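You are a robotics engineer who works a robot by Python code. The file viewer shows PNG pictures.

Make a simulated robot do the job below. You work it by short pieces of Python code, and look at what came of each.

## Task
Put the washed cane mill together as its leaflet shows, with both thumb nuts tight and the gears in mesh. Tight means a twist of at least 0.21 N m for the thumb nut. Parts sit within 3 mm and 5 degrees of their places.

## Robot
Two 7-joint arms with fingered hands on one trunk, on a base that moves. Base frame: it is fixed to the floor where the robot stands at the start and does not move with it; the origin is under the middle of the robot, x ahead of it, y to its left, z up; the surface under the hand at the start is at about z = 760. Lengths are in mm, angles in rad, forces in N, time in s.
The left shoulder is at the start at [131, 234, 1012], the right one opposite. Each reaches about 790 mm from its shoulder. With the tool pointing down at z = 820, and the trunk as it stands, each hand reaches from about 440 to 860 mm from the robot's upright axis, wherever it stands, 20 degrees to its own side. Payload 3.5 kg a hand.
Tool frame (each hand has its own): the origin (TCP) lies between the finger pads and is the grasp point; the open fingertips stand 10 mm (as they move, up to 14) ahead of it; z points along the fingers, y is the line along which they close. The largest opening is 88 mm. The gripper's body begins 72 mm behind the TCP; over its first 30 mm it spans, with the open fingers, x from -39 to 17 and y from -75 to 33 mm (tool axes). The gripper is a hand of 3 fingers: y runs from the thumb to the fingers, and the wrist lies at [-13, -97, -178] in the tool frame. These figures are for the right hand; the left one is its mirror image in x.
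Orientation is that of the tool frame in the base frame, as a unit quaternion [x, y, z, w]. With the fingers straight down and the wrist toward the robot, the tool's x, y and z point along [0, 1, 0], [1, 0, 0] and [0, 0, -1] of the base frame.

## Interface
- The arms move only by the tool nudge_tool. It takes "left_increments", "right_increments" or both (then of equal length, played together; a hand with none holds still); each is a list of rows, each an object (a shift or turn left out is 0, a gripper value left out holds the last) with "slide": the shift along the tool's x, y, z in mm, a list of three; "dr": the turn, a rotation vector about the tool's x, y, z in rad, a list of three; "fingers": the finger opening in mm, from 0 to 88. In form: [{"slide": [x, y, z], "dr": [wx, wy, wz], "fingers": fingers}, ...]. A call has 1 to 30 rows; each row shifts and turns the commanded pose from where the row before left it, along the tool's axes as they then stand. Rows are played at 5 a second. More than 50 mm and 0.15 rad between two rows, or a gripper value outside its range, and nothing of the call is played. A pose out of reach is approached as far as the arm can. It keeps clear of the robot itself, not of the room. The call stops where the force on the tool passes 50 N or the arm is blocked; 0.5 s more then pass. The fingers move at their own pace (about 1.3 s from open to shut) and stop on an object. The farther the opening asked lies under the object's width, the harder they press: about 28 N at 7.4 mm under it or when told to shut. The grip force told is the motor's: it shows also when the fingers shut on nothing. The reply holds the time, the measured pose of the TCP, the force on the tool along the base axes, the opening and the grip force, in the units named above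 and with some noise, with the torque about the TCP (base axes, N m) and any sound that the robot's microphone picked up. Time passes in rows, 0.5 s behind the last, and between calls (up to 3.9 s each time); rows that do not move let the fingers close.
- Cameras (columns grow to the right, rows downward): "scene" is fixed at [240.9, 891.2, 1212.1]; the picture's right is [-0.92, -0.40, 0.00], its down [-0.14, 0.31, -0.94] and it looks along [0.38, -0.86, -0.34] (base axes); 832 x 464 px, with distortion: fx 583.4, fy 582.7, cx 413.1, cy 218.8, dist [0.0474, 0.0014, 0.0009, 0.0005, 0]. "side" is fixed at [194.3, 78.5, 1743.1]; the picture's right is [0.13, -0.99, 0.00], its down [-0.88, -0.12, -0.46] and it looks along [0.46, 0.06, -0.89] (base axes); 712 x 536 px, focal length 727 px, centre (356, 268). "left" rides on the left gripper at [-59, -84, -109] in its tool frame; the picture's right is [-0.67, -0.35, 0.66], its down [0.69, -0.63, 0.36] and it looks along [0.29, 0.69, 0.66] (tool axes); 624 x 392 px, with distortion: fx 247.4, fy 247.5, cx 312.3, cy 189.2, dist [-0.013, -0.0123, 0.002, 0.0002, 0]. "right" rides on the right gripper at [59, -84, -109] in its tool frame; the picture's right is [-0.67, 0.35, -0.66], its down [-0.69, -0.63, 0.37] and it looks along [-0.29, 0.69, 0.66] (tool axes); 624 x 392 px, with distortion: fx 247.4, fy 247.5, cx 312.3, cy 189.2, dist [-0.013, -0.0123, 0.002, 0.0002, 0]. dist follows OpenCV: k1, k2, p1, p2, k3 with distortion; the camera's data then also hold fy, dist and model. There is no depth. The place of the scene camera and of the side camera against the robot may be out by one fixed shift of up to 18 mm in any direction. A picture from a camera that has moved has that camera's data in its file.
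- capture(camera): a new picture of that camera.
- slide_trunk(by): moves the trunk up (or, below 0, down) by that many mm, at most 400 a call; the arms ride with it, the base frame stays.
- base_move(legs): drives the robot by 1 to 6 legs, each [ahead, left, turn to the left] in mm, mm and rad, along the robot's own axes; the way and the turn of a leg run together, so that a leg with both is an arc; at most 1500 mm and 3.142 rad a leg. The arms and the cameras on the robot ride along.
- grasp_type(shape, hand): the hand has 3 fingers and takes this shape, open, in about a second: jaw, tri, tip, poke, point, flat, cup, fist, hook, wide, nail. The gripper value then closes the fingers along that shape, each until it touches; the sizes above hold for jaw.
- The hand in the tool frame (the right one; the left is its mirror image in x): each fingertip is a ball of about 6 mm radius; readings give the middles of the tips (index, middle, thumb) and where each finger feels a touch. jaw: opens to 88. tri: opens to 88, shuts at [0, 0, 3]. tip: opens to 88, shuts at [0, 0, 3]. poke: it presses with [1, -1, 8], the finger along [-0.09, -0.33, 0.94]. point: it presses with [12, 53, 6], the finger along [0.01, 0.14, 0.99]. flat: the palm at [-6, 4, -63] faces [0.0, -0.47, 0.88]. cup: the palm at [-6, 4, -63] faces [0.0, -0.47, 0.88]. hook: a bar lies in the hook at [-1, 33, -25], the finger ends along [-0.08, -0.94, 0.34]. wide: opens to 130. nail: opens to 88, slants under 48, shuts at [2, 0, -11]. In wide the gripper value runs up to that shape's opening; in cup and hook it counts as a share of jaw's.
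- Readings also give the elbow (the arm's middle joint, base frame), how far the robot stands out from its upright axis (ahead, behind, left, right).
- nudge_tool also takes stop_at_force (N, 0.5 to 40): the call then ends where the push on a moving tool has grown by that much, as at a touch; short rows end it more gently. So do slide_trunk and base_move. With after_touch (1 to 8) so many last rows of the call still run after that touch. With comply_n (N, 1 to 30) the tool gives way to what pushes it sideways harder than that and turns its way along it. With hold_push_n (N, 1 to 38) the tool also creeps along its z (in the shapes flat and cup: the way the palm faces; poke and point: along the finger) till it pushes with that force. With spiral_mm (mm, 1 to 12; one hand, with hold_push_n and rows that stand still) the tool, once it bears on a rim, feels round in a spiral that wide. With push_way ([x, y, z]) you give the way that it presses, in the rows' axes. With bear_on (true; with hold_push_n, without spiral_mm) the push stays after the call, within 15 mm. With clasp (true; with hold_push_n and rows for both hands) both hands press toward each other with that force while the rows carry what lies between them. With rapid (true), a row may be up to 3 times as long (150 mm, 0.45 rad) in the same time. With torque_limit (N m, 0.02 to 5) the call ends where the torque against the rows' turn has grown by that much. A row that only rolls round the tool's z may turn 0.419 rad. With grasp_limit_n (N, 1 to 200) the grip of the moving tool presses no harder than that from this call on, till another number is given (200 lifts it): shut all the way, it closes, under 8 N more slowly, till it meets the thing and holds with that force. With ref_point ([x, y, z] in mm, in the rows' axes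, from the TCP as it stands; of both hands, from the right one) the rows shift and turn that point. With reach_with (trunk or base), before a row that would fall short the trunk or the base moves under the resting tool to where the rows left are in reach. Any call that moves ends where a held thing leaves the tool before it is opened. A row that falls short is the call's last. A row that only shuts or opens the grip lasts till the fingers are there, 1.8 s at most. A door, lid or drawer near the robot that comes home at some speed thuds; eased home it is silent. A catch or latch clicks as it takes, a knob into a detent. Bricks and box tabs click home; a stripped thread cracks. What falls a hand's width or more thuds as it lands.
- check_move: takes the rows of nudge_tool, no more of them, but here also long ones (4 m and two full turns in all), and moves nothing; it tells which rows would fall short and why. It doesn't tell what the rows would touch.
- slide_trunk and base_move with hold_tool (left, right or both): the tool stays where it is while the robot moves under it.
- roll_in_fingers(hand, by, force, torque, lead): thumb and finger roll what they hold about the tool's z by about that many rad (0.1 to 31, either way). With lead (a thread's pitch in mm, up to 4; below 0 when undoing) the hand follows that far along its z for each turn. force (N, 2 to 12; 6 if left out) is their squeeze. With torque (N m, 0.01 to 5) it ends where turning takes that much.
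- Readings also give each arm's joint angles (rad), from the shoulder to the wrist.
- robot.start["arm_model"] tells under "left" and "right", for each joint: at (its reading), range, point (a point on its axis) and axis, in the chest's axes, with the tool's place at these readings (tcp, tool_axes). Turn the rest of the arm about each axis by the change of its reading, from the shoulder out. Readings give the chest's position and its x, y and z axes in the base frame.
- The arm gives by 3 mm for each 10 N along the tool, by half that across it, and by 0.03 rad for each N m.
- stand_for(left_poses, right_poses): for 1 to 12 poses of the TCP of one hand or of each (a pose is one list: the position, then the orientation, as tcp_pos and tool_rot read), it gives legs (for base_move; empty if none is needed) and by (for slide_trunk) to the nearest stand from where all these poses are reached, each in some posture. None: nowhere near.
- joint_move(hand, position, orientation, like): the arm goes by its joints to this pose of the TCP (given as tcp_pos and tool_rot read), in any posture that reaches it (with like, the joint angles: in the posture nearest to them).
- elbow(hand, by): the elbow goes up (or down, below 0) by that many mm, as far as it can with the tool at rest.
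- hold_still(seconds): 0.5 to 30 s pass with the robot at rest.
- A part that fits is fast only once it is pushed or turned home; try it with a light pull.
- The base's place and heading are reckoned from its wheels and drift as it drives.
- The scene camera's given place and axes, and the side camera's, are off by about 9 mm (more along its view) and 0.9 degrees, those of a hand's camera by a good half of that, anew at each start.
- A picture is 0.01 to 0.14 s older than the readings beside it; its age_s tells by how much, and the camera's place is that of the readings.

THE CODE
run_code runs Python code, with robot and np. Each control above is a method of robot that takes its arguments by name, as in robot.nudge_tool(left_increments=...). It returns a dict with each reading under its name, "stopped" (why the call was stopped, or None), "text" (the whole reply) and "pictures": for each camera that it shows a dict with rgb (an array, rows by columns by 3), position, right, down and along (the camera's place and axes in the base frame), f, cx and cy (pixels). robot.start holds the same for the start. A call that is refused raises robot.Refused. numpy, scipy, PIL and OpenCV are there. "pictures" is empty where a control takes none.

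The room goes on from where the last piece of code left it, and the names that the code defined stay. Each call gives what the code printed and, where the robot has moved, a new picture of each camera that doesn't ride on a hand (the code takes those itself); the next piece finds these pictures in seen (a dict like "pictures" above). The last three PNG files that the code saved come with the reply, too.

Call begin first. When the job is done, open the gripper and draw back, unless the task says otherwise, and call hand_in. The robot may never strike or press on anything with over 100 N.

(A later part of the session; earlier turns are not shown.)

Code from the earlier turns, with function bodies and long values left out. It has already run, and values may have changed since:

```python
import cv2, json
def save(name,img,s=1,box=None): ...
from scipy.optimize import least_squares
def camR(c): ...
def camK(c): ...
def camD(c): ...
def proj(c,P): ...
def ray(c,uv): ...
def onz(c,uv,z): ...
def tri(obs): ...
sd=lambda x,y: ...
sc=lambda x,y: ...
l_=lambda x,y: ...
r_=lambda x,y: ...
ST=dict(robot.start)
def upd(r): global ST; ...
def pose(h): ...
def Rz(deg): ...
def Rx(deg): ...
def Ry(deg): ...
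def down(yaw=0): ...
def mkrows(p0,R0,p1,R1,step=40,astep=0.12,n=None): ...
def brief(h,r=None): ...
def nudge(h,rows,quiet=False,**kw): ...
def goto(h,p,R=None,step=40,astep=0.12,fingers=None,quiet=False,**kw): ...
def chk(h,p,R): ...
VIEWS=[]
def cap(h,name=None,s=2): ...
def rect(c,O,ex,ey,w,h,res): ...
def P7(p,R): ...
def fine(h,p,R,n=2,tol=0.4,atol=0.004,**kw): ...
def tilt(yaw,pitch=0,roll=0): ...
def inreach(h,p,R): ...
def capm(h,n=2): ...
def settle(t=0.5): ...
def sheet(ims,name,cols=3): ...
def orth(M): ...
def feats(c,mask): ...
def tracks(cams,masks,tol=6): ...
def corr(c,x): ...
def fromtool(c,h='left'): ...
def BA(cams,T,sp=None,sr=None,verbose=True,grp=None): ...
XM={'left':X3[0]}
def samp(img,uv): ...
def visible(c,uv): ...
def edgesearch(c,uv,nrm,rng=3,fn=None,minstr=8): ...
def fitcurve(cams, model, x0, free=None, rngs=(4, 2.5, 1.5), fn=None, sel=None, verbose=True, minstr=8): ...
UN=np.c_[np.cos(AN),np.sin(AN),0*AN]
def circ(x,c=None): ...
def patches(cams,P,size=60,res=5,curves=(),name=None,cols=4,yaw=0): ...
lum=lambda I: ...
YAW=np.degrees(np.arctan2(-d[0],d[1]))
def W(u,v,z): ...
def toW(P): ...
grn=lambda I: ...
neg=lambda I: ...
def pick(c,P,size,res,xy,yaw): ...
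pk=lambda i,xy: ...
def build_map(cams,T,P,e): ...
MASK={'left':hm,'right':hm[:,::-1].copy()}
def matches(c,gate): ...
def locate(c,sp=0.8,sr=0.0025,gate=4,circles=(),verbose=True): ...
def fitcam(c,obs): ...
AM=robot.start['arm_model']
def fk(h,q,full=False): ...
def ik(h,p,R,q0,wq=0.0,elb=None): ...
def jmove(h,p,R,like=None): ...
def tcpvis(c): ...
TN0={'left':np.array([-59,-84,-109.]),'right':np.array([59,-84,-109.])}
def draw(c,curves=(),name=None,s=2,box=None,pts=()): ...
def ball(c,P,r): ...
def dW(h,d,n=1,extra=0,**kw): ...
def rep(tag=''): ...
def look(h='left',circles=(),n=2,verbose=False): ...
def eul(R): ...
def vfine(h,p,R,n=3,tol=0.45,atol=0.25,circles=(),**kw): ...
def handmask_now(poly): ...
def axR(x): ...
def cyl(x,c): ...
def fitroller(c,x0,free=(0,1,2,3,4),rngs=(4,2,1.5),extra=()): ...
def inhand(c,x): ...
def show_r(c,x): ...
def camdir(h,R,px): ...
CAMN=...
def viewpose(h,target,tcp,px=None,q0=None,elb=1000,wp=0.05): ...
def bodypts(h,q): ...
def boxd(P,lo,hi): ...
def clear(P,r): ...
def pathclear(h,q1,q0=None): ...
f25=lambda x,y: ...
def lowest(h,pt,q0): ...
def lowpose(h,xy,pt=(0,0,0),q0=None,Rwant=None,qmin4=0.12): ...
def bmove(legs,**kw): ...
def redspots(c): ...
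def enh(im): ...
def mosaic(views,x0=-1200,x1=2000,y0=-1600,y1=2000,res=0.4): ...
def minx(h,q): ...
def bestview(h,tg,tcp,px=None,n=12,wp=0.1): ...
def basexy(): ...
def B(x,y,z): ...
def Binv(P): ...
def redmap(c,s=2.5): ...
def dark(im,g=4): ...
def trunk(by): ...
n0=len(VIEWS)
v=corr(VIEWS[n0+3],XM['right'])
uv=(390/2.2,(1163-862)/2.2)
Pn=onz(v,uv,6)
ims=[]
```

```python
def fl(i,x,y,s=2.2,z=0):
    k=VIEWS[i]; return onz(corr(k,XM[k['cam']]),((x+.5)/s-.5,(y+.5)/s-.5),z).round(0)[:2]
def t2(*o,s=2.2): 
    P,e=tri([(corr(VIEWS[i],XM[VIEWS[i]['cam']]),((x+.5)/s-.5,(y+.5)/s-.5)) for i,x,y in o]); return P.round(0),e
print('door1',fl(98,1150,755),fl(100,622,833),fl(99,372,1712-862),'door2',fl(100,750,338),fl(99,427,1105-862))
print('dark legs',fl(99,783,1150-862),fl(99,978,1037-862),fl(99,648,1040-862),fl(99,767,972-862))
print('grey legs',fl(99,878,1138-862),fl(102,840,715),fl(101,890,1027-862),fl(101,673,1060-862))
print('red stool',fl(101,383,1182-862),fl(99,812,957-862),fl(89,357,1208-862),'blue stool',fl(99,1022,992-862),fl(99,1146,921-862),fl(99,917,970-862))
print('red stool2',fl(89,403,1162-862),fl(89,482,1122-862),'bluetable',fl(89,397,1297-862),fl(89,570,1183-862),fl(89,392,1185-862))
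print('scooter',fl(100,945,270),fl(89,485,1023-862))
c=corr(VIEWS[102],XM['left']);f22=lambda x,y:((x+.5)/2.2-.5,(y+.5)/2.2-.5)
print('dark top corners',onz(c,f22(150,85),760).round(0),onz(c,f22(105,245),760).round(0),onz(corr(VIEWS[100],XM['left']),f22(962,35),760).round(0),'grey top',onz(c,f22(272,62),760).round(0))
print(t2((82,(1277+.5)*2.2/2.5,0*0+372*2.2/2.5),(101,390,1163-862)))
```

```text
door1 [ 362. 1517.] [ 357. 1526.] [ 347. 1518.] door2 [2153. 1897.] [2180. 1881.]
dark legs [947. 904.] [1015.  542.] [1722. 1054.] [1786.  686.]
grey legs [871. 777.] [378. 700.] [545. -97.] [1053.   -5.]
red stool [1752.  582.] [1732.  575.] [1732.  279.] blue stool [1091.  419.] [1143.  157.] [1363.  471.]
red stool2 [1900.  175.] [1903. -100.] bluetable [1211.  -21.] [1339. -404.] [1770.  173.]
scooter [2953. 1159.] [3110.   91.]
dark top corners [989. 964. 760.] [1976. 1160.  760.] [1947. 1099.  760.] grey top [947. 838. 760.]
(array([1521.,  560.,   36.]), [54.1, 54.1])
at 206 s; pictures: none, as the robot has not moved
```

```python
bmove([[0,0,1.309+np.radians(YAW)]])
def narrow(h,tg,tcp,n=10):
    s=1 if h=='left' else -1; lo,hi=np.array(AM[h]['range']).T; d0=ray(CAMN[h],(440,150) if h=='left' else (184,150)); rs=np.random.RandomState(0);best=None
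    o,Rb=basexy()
    for k in range(n):
        q0=np.array(ST[h+'_joint angles']) if k==0 else np.r_[0.9,0.1,rs.uniform(-2.2,2.2),0.6,rs.uniform(-2.5,2.5),rs.uniform(-1.5,1.5),rs.uniform(-2.5,2.5)]
        def f(q):
            p,R,ps=fk(h,q,True); d=np.array(tg)-(p+R@TN0[h]); d/=np.linalg.norm(d); m=np.minimum(q-lo,hi-q)
            ys=np.array([s*(Rb.T@(P-o))[1]+r for P,r in bodypts(h,q)]); e=Rb.T@(ps[3]-o); w=Rb.T@(ps[5]-o)
            return np.r_[(R@d0-d)*20,(p-tcp)*.03,np.maximum(0,0.3-m)*10,0.2*(q-q0),np.maximum(0,ys-290)*.2,max(0,290-e[0])*.2,max(0,310-w[0])*.2]
        r=least_squares(f,np.clip(q0,lo+.02,hi-.02),bounds=(lo,hi),max_nfev=40); sc_=r.cost+0.3*np.abs(r.x-ST[h+'_joint angles']).sum()
        if best is None or sc_<best[0]: best=(sc_,r.x)
    p,R,ps=fk(h,best[1],True); return p,orth(R),best[1],ps
QN={}
for h,s in(('left',1),('right',-1)):
    p,R,q,ps=narrow(h,B(1500,s*250,0),B(450,s*190,450),6); print(Binv(p),q,Binv(ps[3]),Binv(ps[5])); QN[h]=(p,R,q)
    print('nearest to door edge / table leg',min(np.linalg.norm((P-[357,1520,0])[:2])-r for t in np.linspace(0,1,10) for P,r in bodypts(h,q*t+(1-t)*np.array(ST[h+'_joint angles']))),min(np.linalg.norm((P-[330,740,0])[:2])-r for t in np.linspace(0,1,10) for P,r in bodypts(h,q*t+(1-t)*np.array(ST[h+'_joint angles']))))
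```

```text
base [-113.8, 1133.1, 0.152] stop None [343.0, 253.0, 395.0, 370.0]
[479.76 153.86 443.76] [ 1.19  0.22 -2.32  1.16  0.73 -1.9  -2.71] [337.59 230.81 802.07] [309.47 107.56 544.01]
nearest to door edge / table leg 103.16454061267837 488.7656231710037
[ 504.22 -129.06  437.35] [ 1.01  0.14 -2.33  0.79  2.37  1.41  2.71] [ 289.72 -224.34  762.68] [ 309.18 -126.65  493.17]
nearest to door edge / table leg 343.28764338675825 137.69804561452008
at 210 s; pictures: scene, side
```

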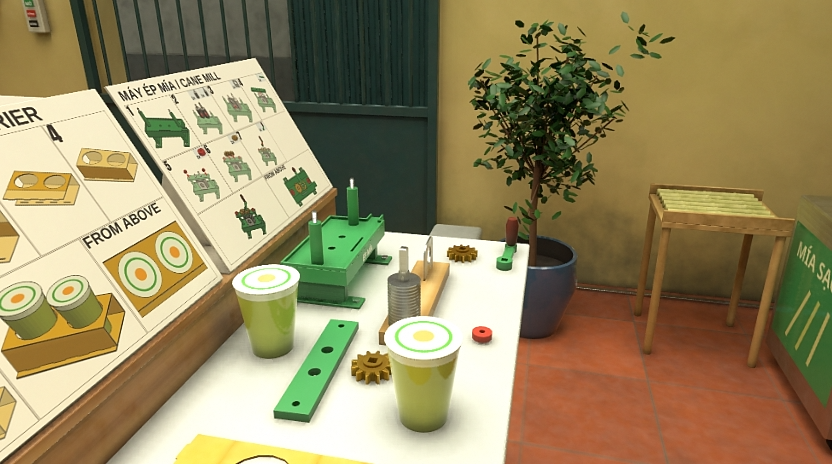

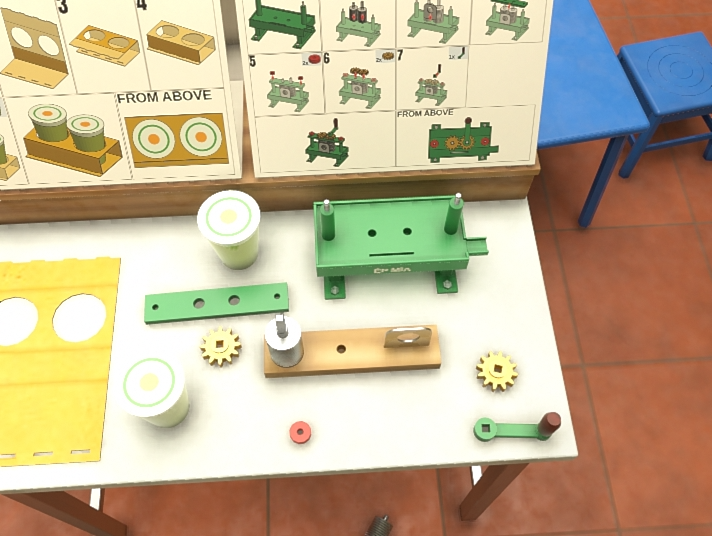

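```python
for h in('left','right'):
    try: jmove(h,*QN[h])
    except robot.Refused as e: print(e)
print(ST['stands out'],ST['robot x, y, heading'])
a=capm('left',3);b_=capm('right',3); sheet([draw(k,s=2.2) for k in (a,b_)],'a.png',1); print(a['id'],b_['id'])
```

```text
left t=211.9 p [ 337.2 1358.1  443.6] yaw/pitch/roll [ 39.77 -30.06 -11.36] F [ 0.5 -0.2  0.1] T [ 0.04  0.03 -0.01] w 69.2 gf 0.1  
   q [1.178, 0.244, -2.293, 1.185, 0.712, -1.925, -2.714] elbow [183.5, 1418.9, 800.8]
right t=214.7 p [ 404.3 1081.9  437.6] yaw/pitch/roll [  63.52   65.71 -119.94] F [-0.2 -0.4 -0.3] T [ 0.   -0.05 -0.03] w 87.7 gf 0.1  
   q [0.956, 0.194, -2.147, 0.819, 2.222, 1.391, 2.635] elbow [203.5, 935.4, 757.5]
[527.0, 253.0, 309.0, 315.0] [-113.8, 1133.1, 0.152]
104 105
at 215 s; pictures: scene, side, a.png
```

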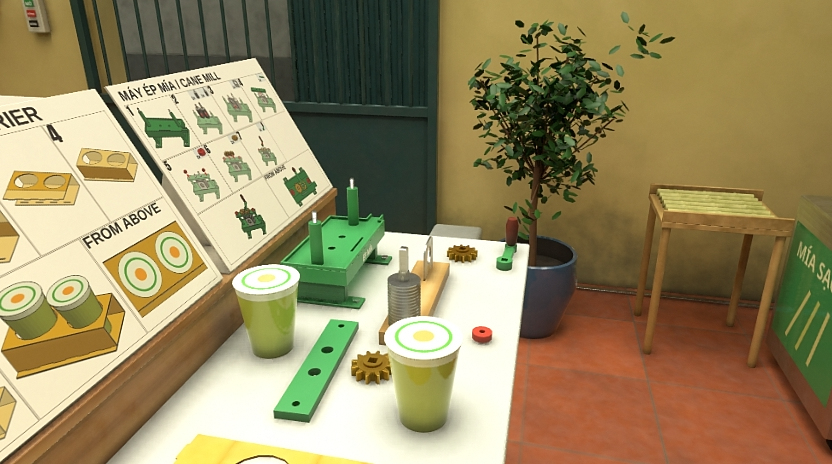

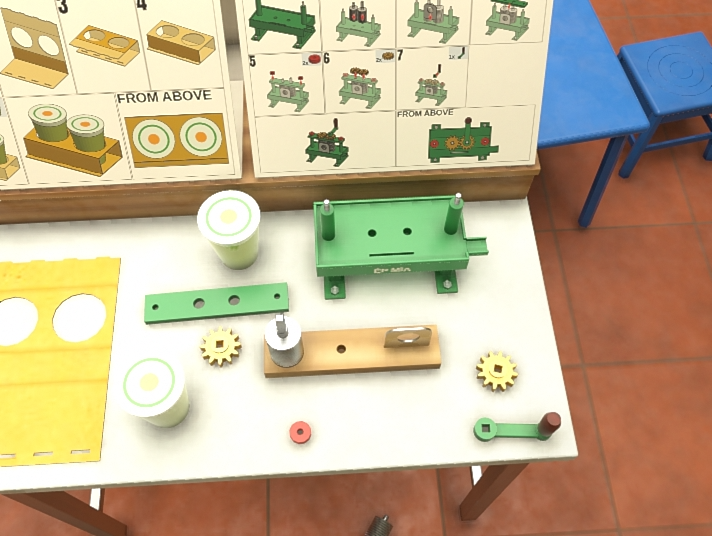

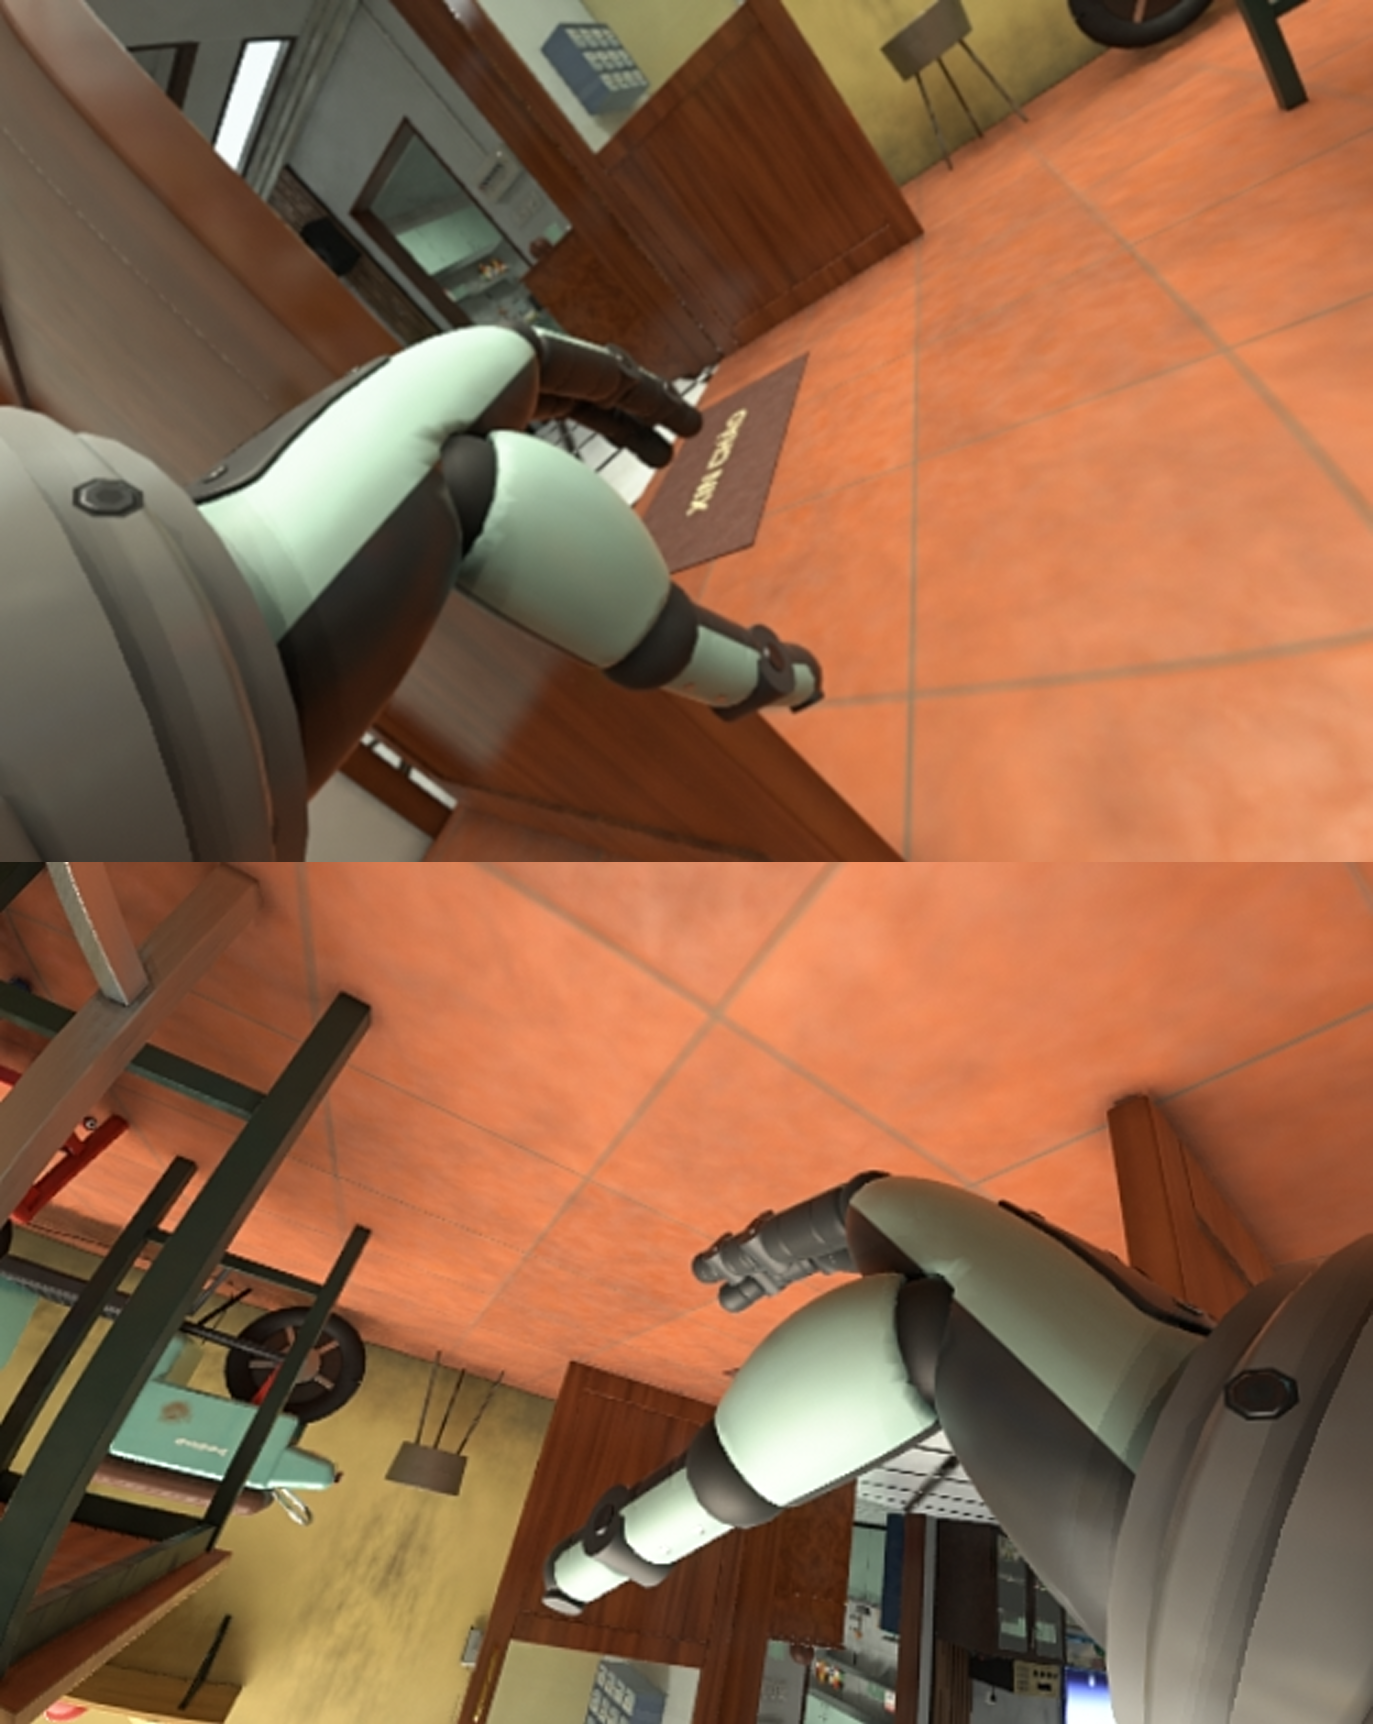

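```python
save('a.png',draw(b_,s=14,box=(15,95,75,145)))
def flB(i,x,y,z=0,s=2.2): 
    k=VIEWS[i]; return Binv(onz(corr(k,XM[k['cam']]),((x+.5)/s-.5,(y+.5)/s-.5),z)).round(0)[:2]
print('door',flB(105,1108,1110-862),flB(105,1145,1094-862),'dark leg',flB(105,368,1005-862),'far dark',flB(105,369,1231-862),'grey leg',flB(105,258,880-862),'door2',flB(105,570,1361-862),flB(104,922,236))
print('dark top',flB(105,232,1553-862,760),'nut',flB(105,90,1123-862,14),onz(corr(b_,XM['right']),f22(90,1123-862),14))
print('grey corner est',Binv([378-60,700+35,0]),Binv([947,838,0]),Binv([989,964,0]))
```

```text
door [556. 319.] [523. 319.] dark leg [1015. -378.] far dark [1809. -344.] grey leg [ 919. -490.] door2 [2377.  400.] [2336.  404.]
dark top [2120. -326.] nut [1789. -892.] [1789.82  522.04   14.  ]
grey corner est [ 366.54 -458.89    0.  ] [1003.89 -452.32    0.  ] [1064.48 -334.13    0.  ]
at 215 s; pictures: a.png
```

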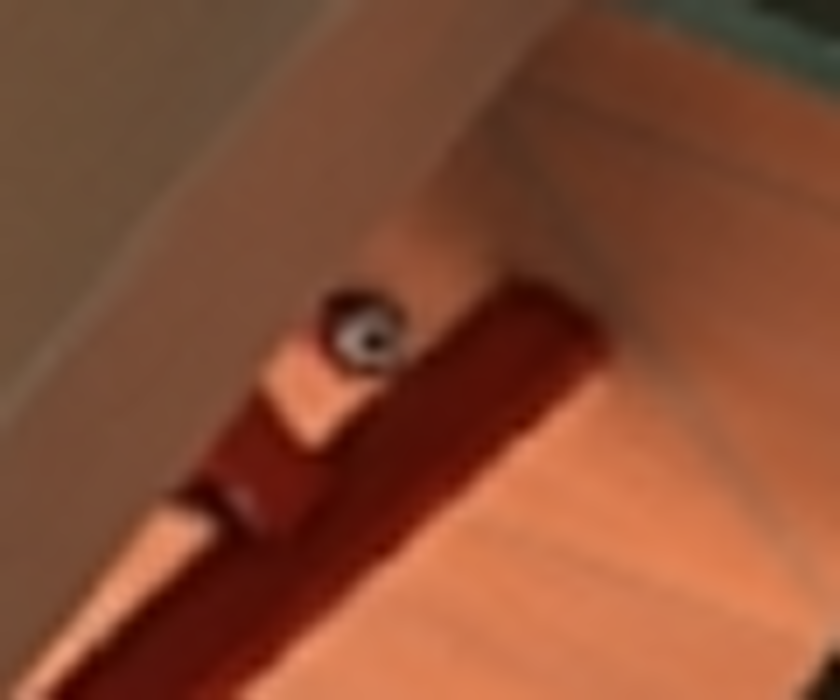

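```python
trunk(280); print(ST['stands out'],Binv(ST['left_elbow']),Binv(ST['right_elbow']))
if max(ST['stands out'][2:])<325:
    r=bmove([[0,-50,0],[350,0,0]],stop_at_force=10)
    a=capm('left',2);b_=capm('right',2); sheet([draw(k,s=2.2) for k in (a,b_)],'a.png',1); print(a['id'],b_['id'])
    print('door',Binv([357,1520,0]),'dark',Binv([989,964,0]),Binv([1950,1130,0]))
```

```text
trunk None [-390.0, 65.0] [ -20.7    -1.08 1315.6 ] [479.74 153.93 722.9 ] [ 548.11 -129.49  815.1 ]
[578.0, 253.0, 308.0, 304.0] [ 210.61  187.47 1083.3 ] [ 195.34 -198.87 1068.8 ]
base [246.1, 1134.7, 0.152] stop None [579.0, 257.0, 308.0, 304.0]
106 107
door [167.96 364.07   0.  ] dark [ 708.49 -281.22    0.  ] [1683.54 -262.64    0.  ]
at 227 s; pictures: scene, side, a.png
```

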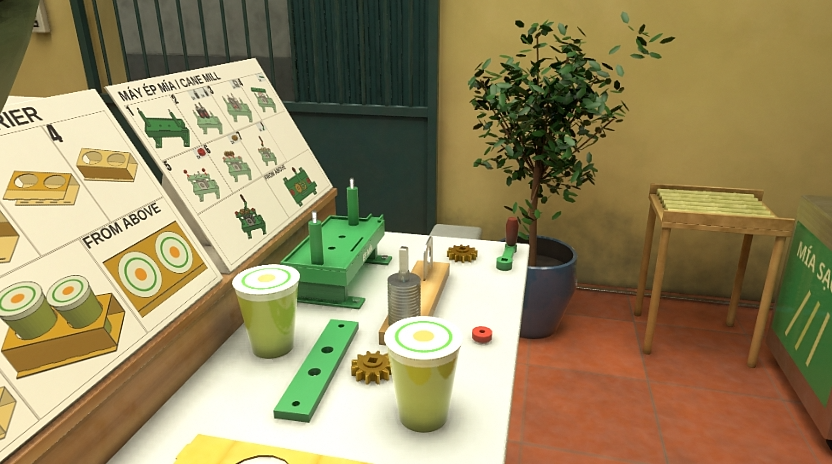

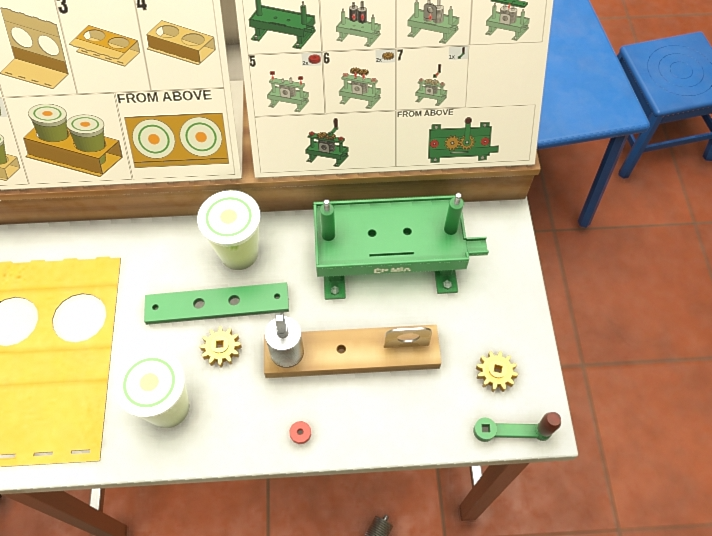

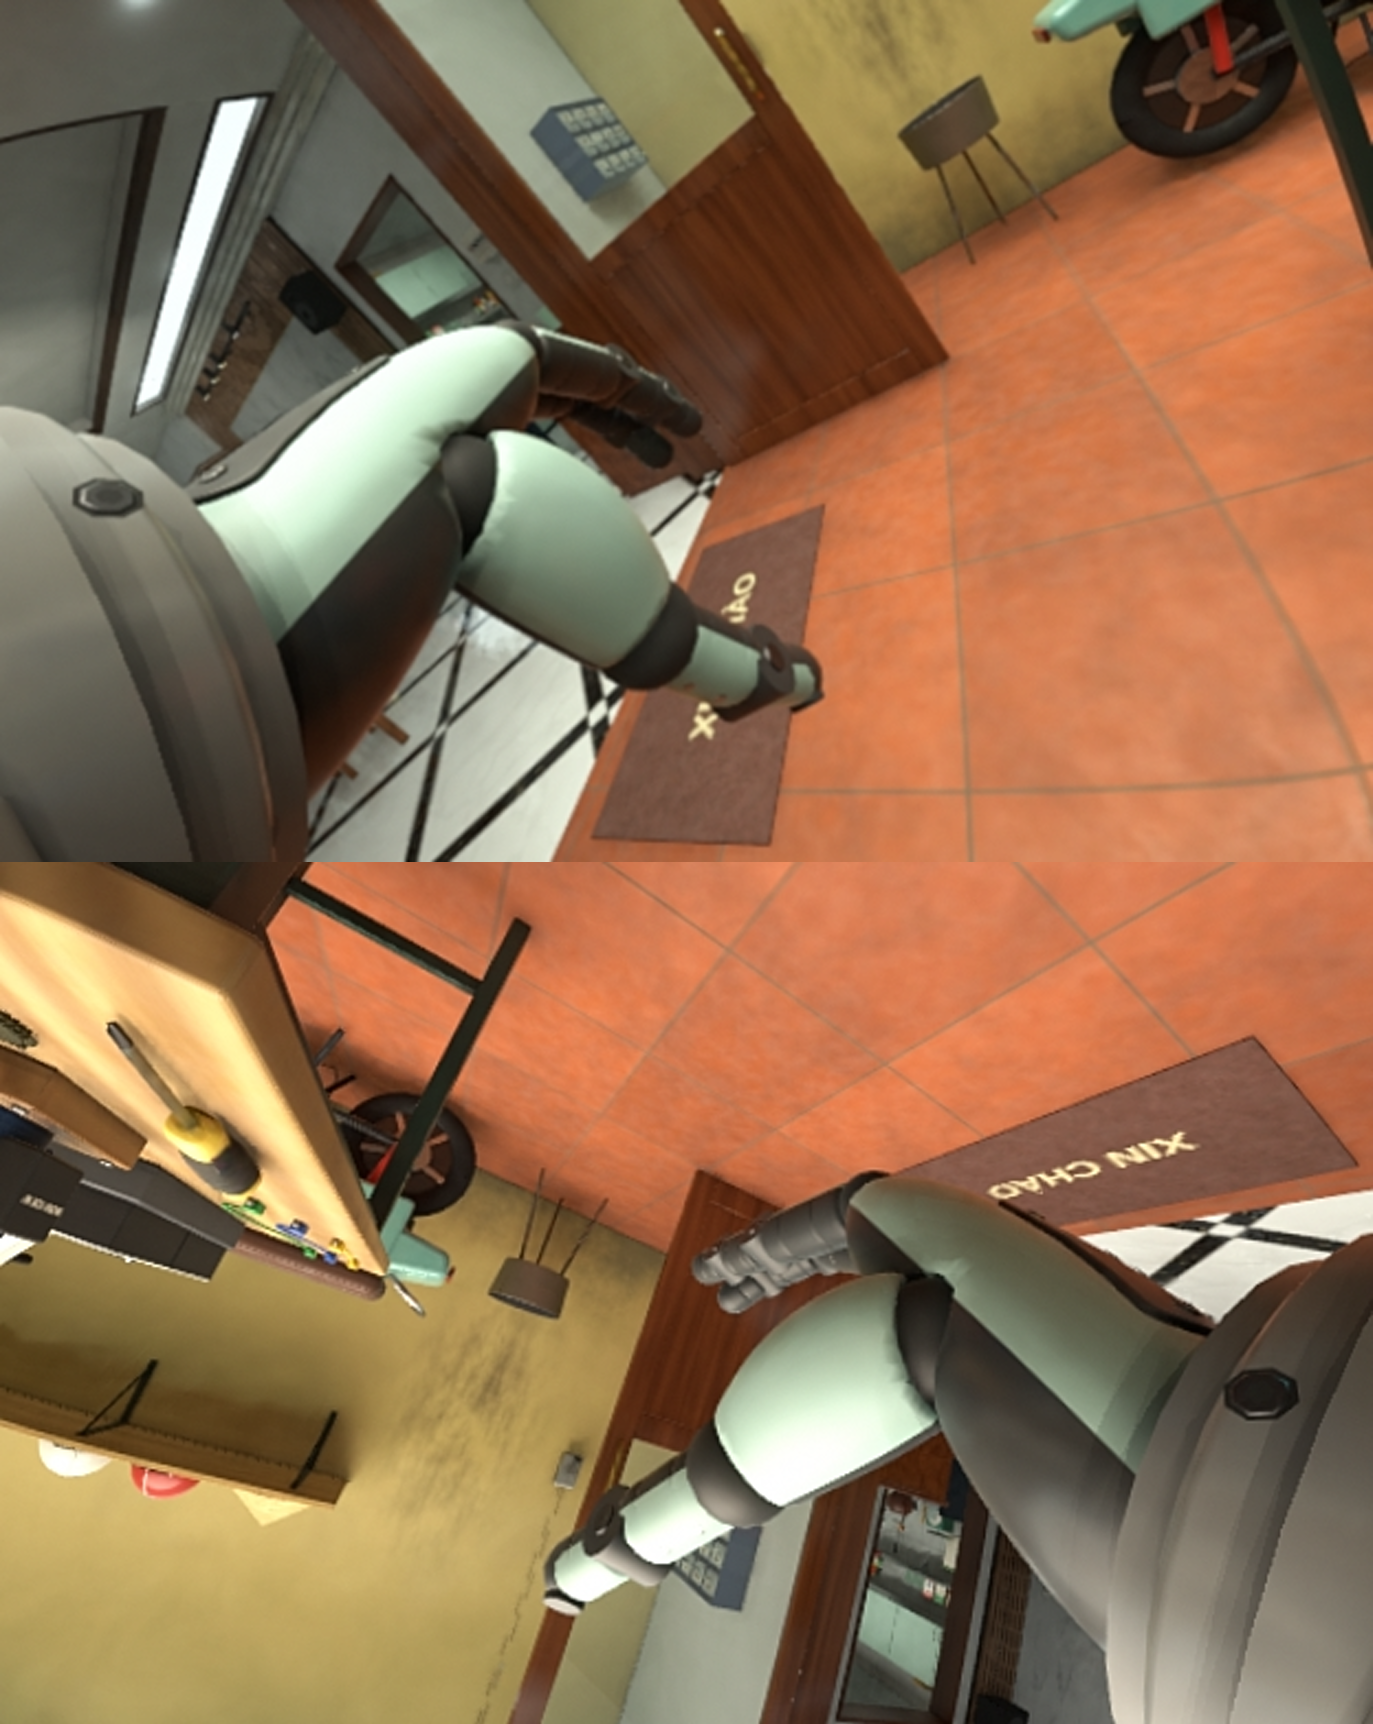

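```python
print('bench corner',flB(107,222,995-862,760),flB(107,385,1272-862,760))
r=bmove([[400,10,0],[200,140,0.03]],stop_at_force=10)
print('dark',Binv([989,964,0]),Binv([1950,1130,0]))
p,R,q,ps,a=bestview('right',[1350,800,760],B(380,-230,1080),n=8); print(Binv(p),q,a,Binv(ps[3]),Binv(ps[5]))
def sweep(h,q): return np.array([np.r_[Binv(P),r] for t in np.linspace(0,1,12) for P,r in bodypts(h,q*t+(1-t)*np.array(ST[h+'_joint angles']))])
sw=sweep('right',q); low=sw[sw[:,2]-sw[:,3]<930]; print('lowest right-most',(low[:,1]-low[:,3]).min(), 'rightmost',(sw[:,1]-sw[:,3]).min())
```

```text
bench corner [ 587. -269.] [1194. -238.]
base [816.7, 1374.5, 0.188] stop None [578.0, 257.0, 308.0, 304.0]
dark [  92.54 -435.47    0.  ] [1067.64 -452.      0.  ]
[ 380.21 -229.96 1079.88] [ 1.54  0.68 -1.8   2.    2.02 -2.33  0.71] 0.02253485476732247 [ 319.54 -323.   1339.85] [ 329.69  -73.16 1198.32]
lowest right-most -223.18698127809347 rightmost -381.00119002734976
at 241 s; pictures: scene, side
```

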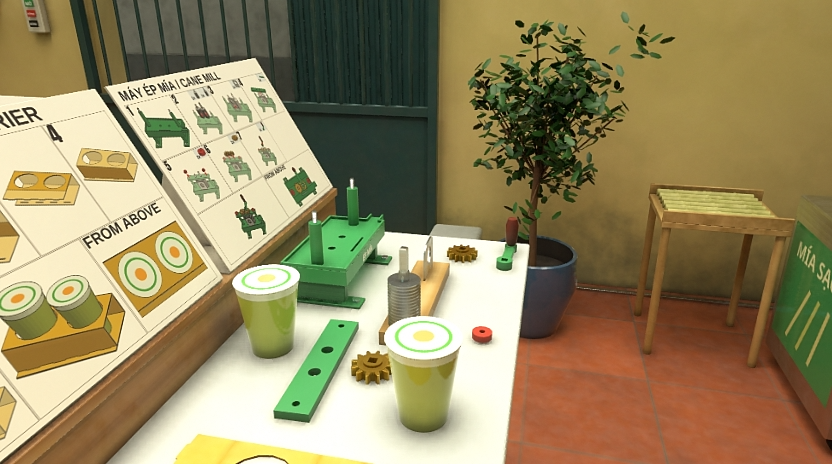

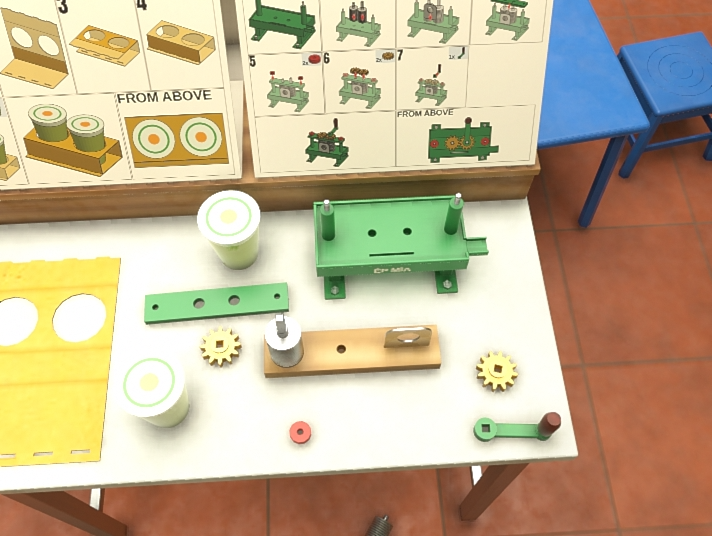

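```python
jmove('right',p,R,q); c1=capm('right',3); draw(c1,s=2.5,name='v0.png')
p2=p+basexy()[1]@np.array([0,-230,-20.])
if inreach('right',p2,R):
    goto('right',p2,R); c2=capm('right',3); draw(c2,s=2.5,name='v1.png'); print(c1['id'],c2['id'])
```

```text
right t=245.2 p [1233.2 1219.3 1079.8] yaw/pitch/roll [ 75.77  80.3  -42.76] F [-0.6 -0.2  0. ] T [ 0.02 -0.01 -0.01] w 87.7 gf 0.0  
   q [1.52, 0.689, -1.778, 2.018, 2.032, -2.368, 0.747] elbow [1191.2, 1112.4, 1339.0]
right t=247.1 p [1274.8  994.2 1059.8] yaw/pitch/roll [ 75.37  80.63 -43.39] F [ 0.2 -0.2  0.9] T [0.01 0.   0.03] w 87.7 gf 0.1  
108 109
at 247 s; pictures: scene, side, v0.png, v1.png
```

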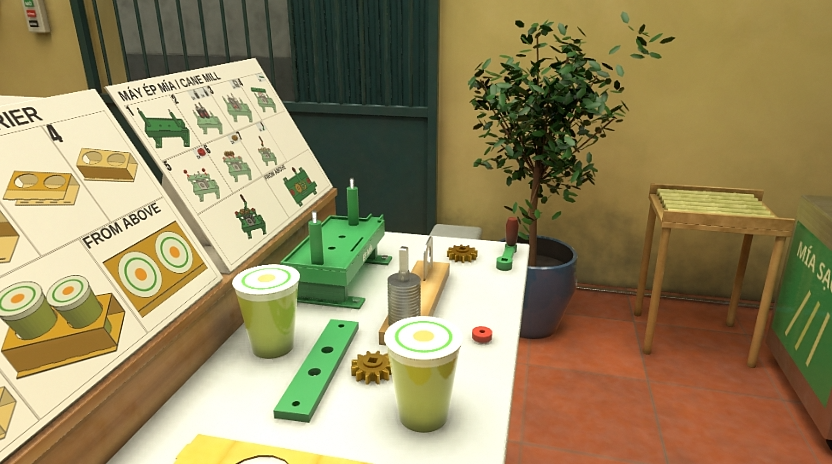

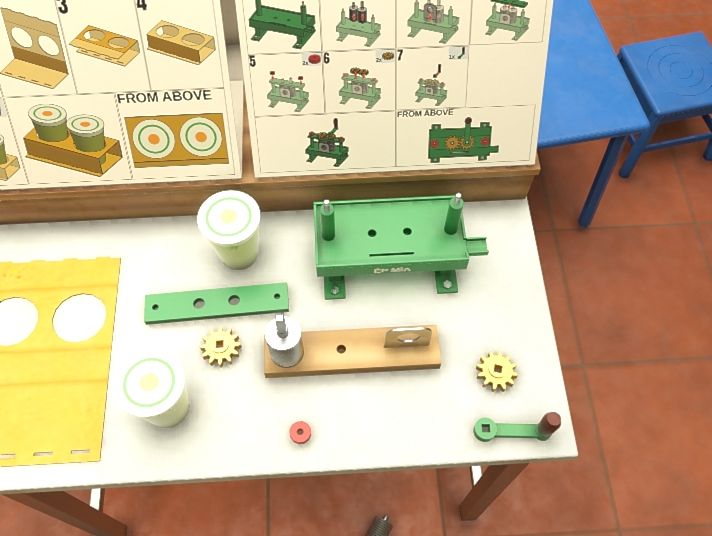

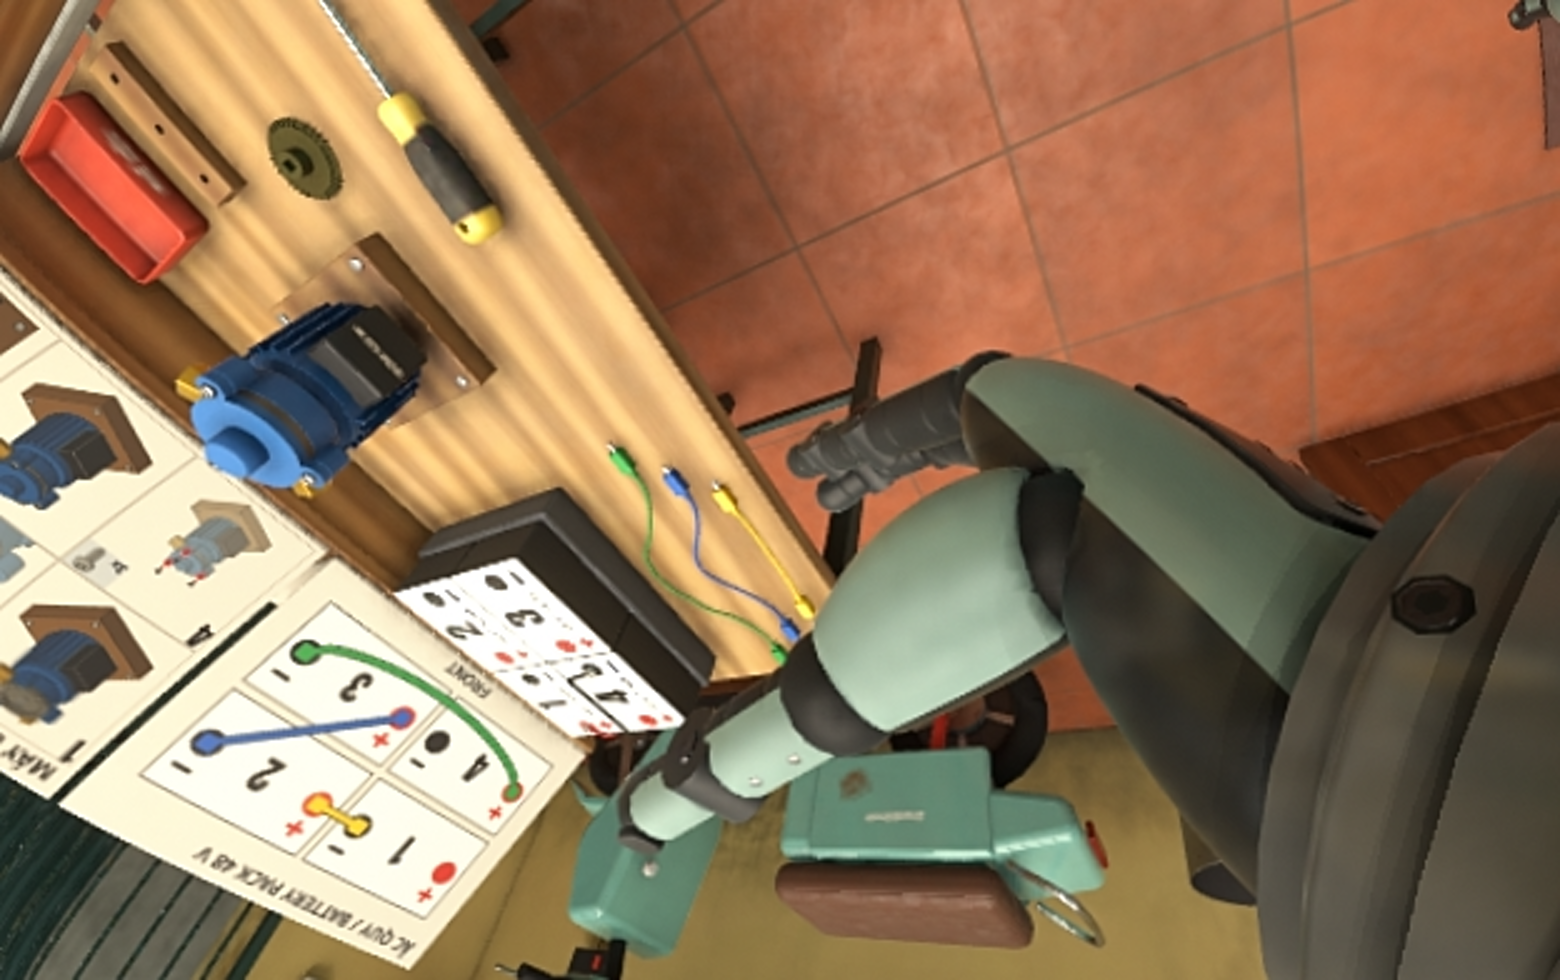

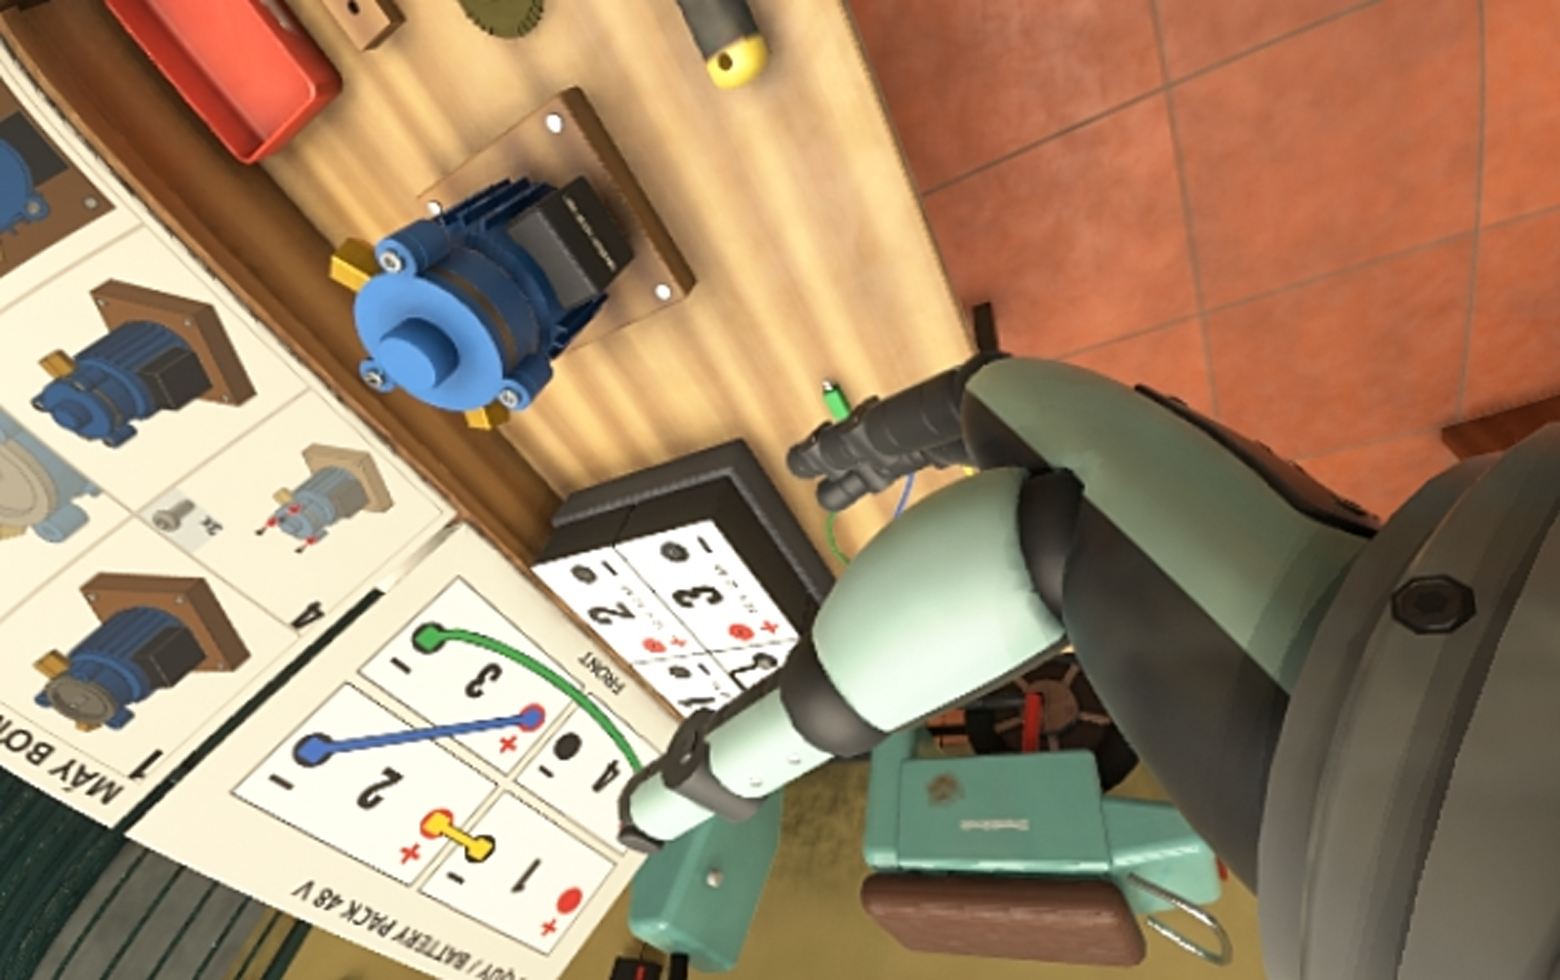

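```python
goto('right',p,R,quiet=True)
def driveto(x,y,hd,**kw):
    o,Rb=basexy(); a0=ST['robot x, y, heading'][2]; d=Rb.T@(np.array([x,y,0.])-o); legs=[]
    if np.hypot(*d[:2])>3: legs.append([d[0],d[1],0])
    da=(hd-a0+np.pi)%(2*np.pi)-np.pi
    if abs(da)>0.003: legs.append([0,0,da])
    return bmove(legs,**kw)
print(ST['stands out'])
driveto(1750,1500,0.18)
p,R,q,ps,a=bestview('right',[2400,700,0],B(400,-200,1050),n=6); print(Binv(p),q,a,Binv(ps[3]),Binv(ps[5]))
sw=sweep('right',q); print('rightmost',(sw[:,1]-sw[:,3]).min(),'lowest',(sw[:,2]-sw[:,3]).min())
jmove('right',p,R,q)
a=capm('left',2);b_=capm('right',3); draw(a,s=2.2,name='v0.png');draw(b_,s=2.2,name='v1.png'); print(a['id'],b_['id'])
```

```text
[522.0, 257.0, 309.0, 393.0]
base [1759.5, 1494.6, 0.18] stop None [522.0, 255.0, 308.0, 395.0]
[ 399.98 -199.98 1050.02] [ 1.38  0.72 -1.57  1.9   1.84 -2.14  0.8 ] 0.009488775632913815 [ 312.58 -348.64 1303.32] [ 365.94  -81.74 1211.34]
rightmost -406.64359155808086 lowest 988.2021364420609
right t=255.2 p [2188.7 1369.9 1049.5] yaw/pitch/roll [ 65.18  58.36 -36.29] F [-0.4  0.1 -0.3] T [0.02 0.03 0.01] w 87.7 gf 0.0  
   q [1.381, 0.726, -1.56, 1.911, 1.843, -2.15, 0.81] elbow [2128.4, 1208.0, 1306.9]
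110 111
at 255 s; pictures: scene, side, v0.png, v1.png
```

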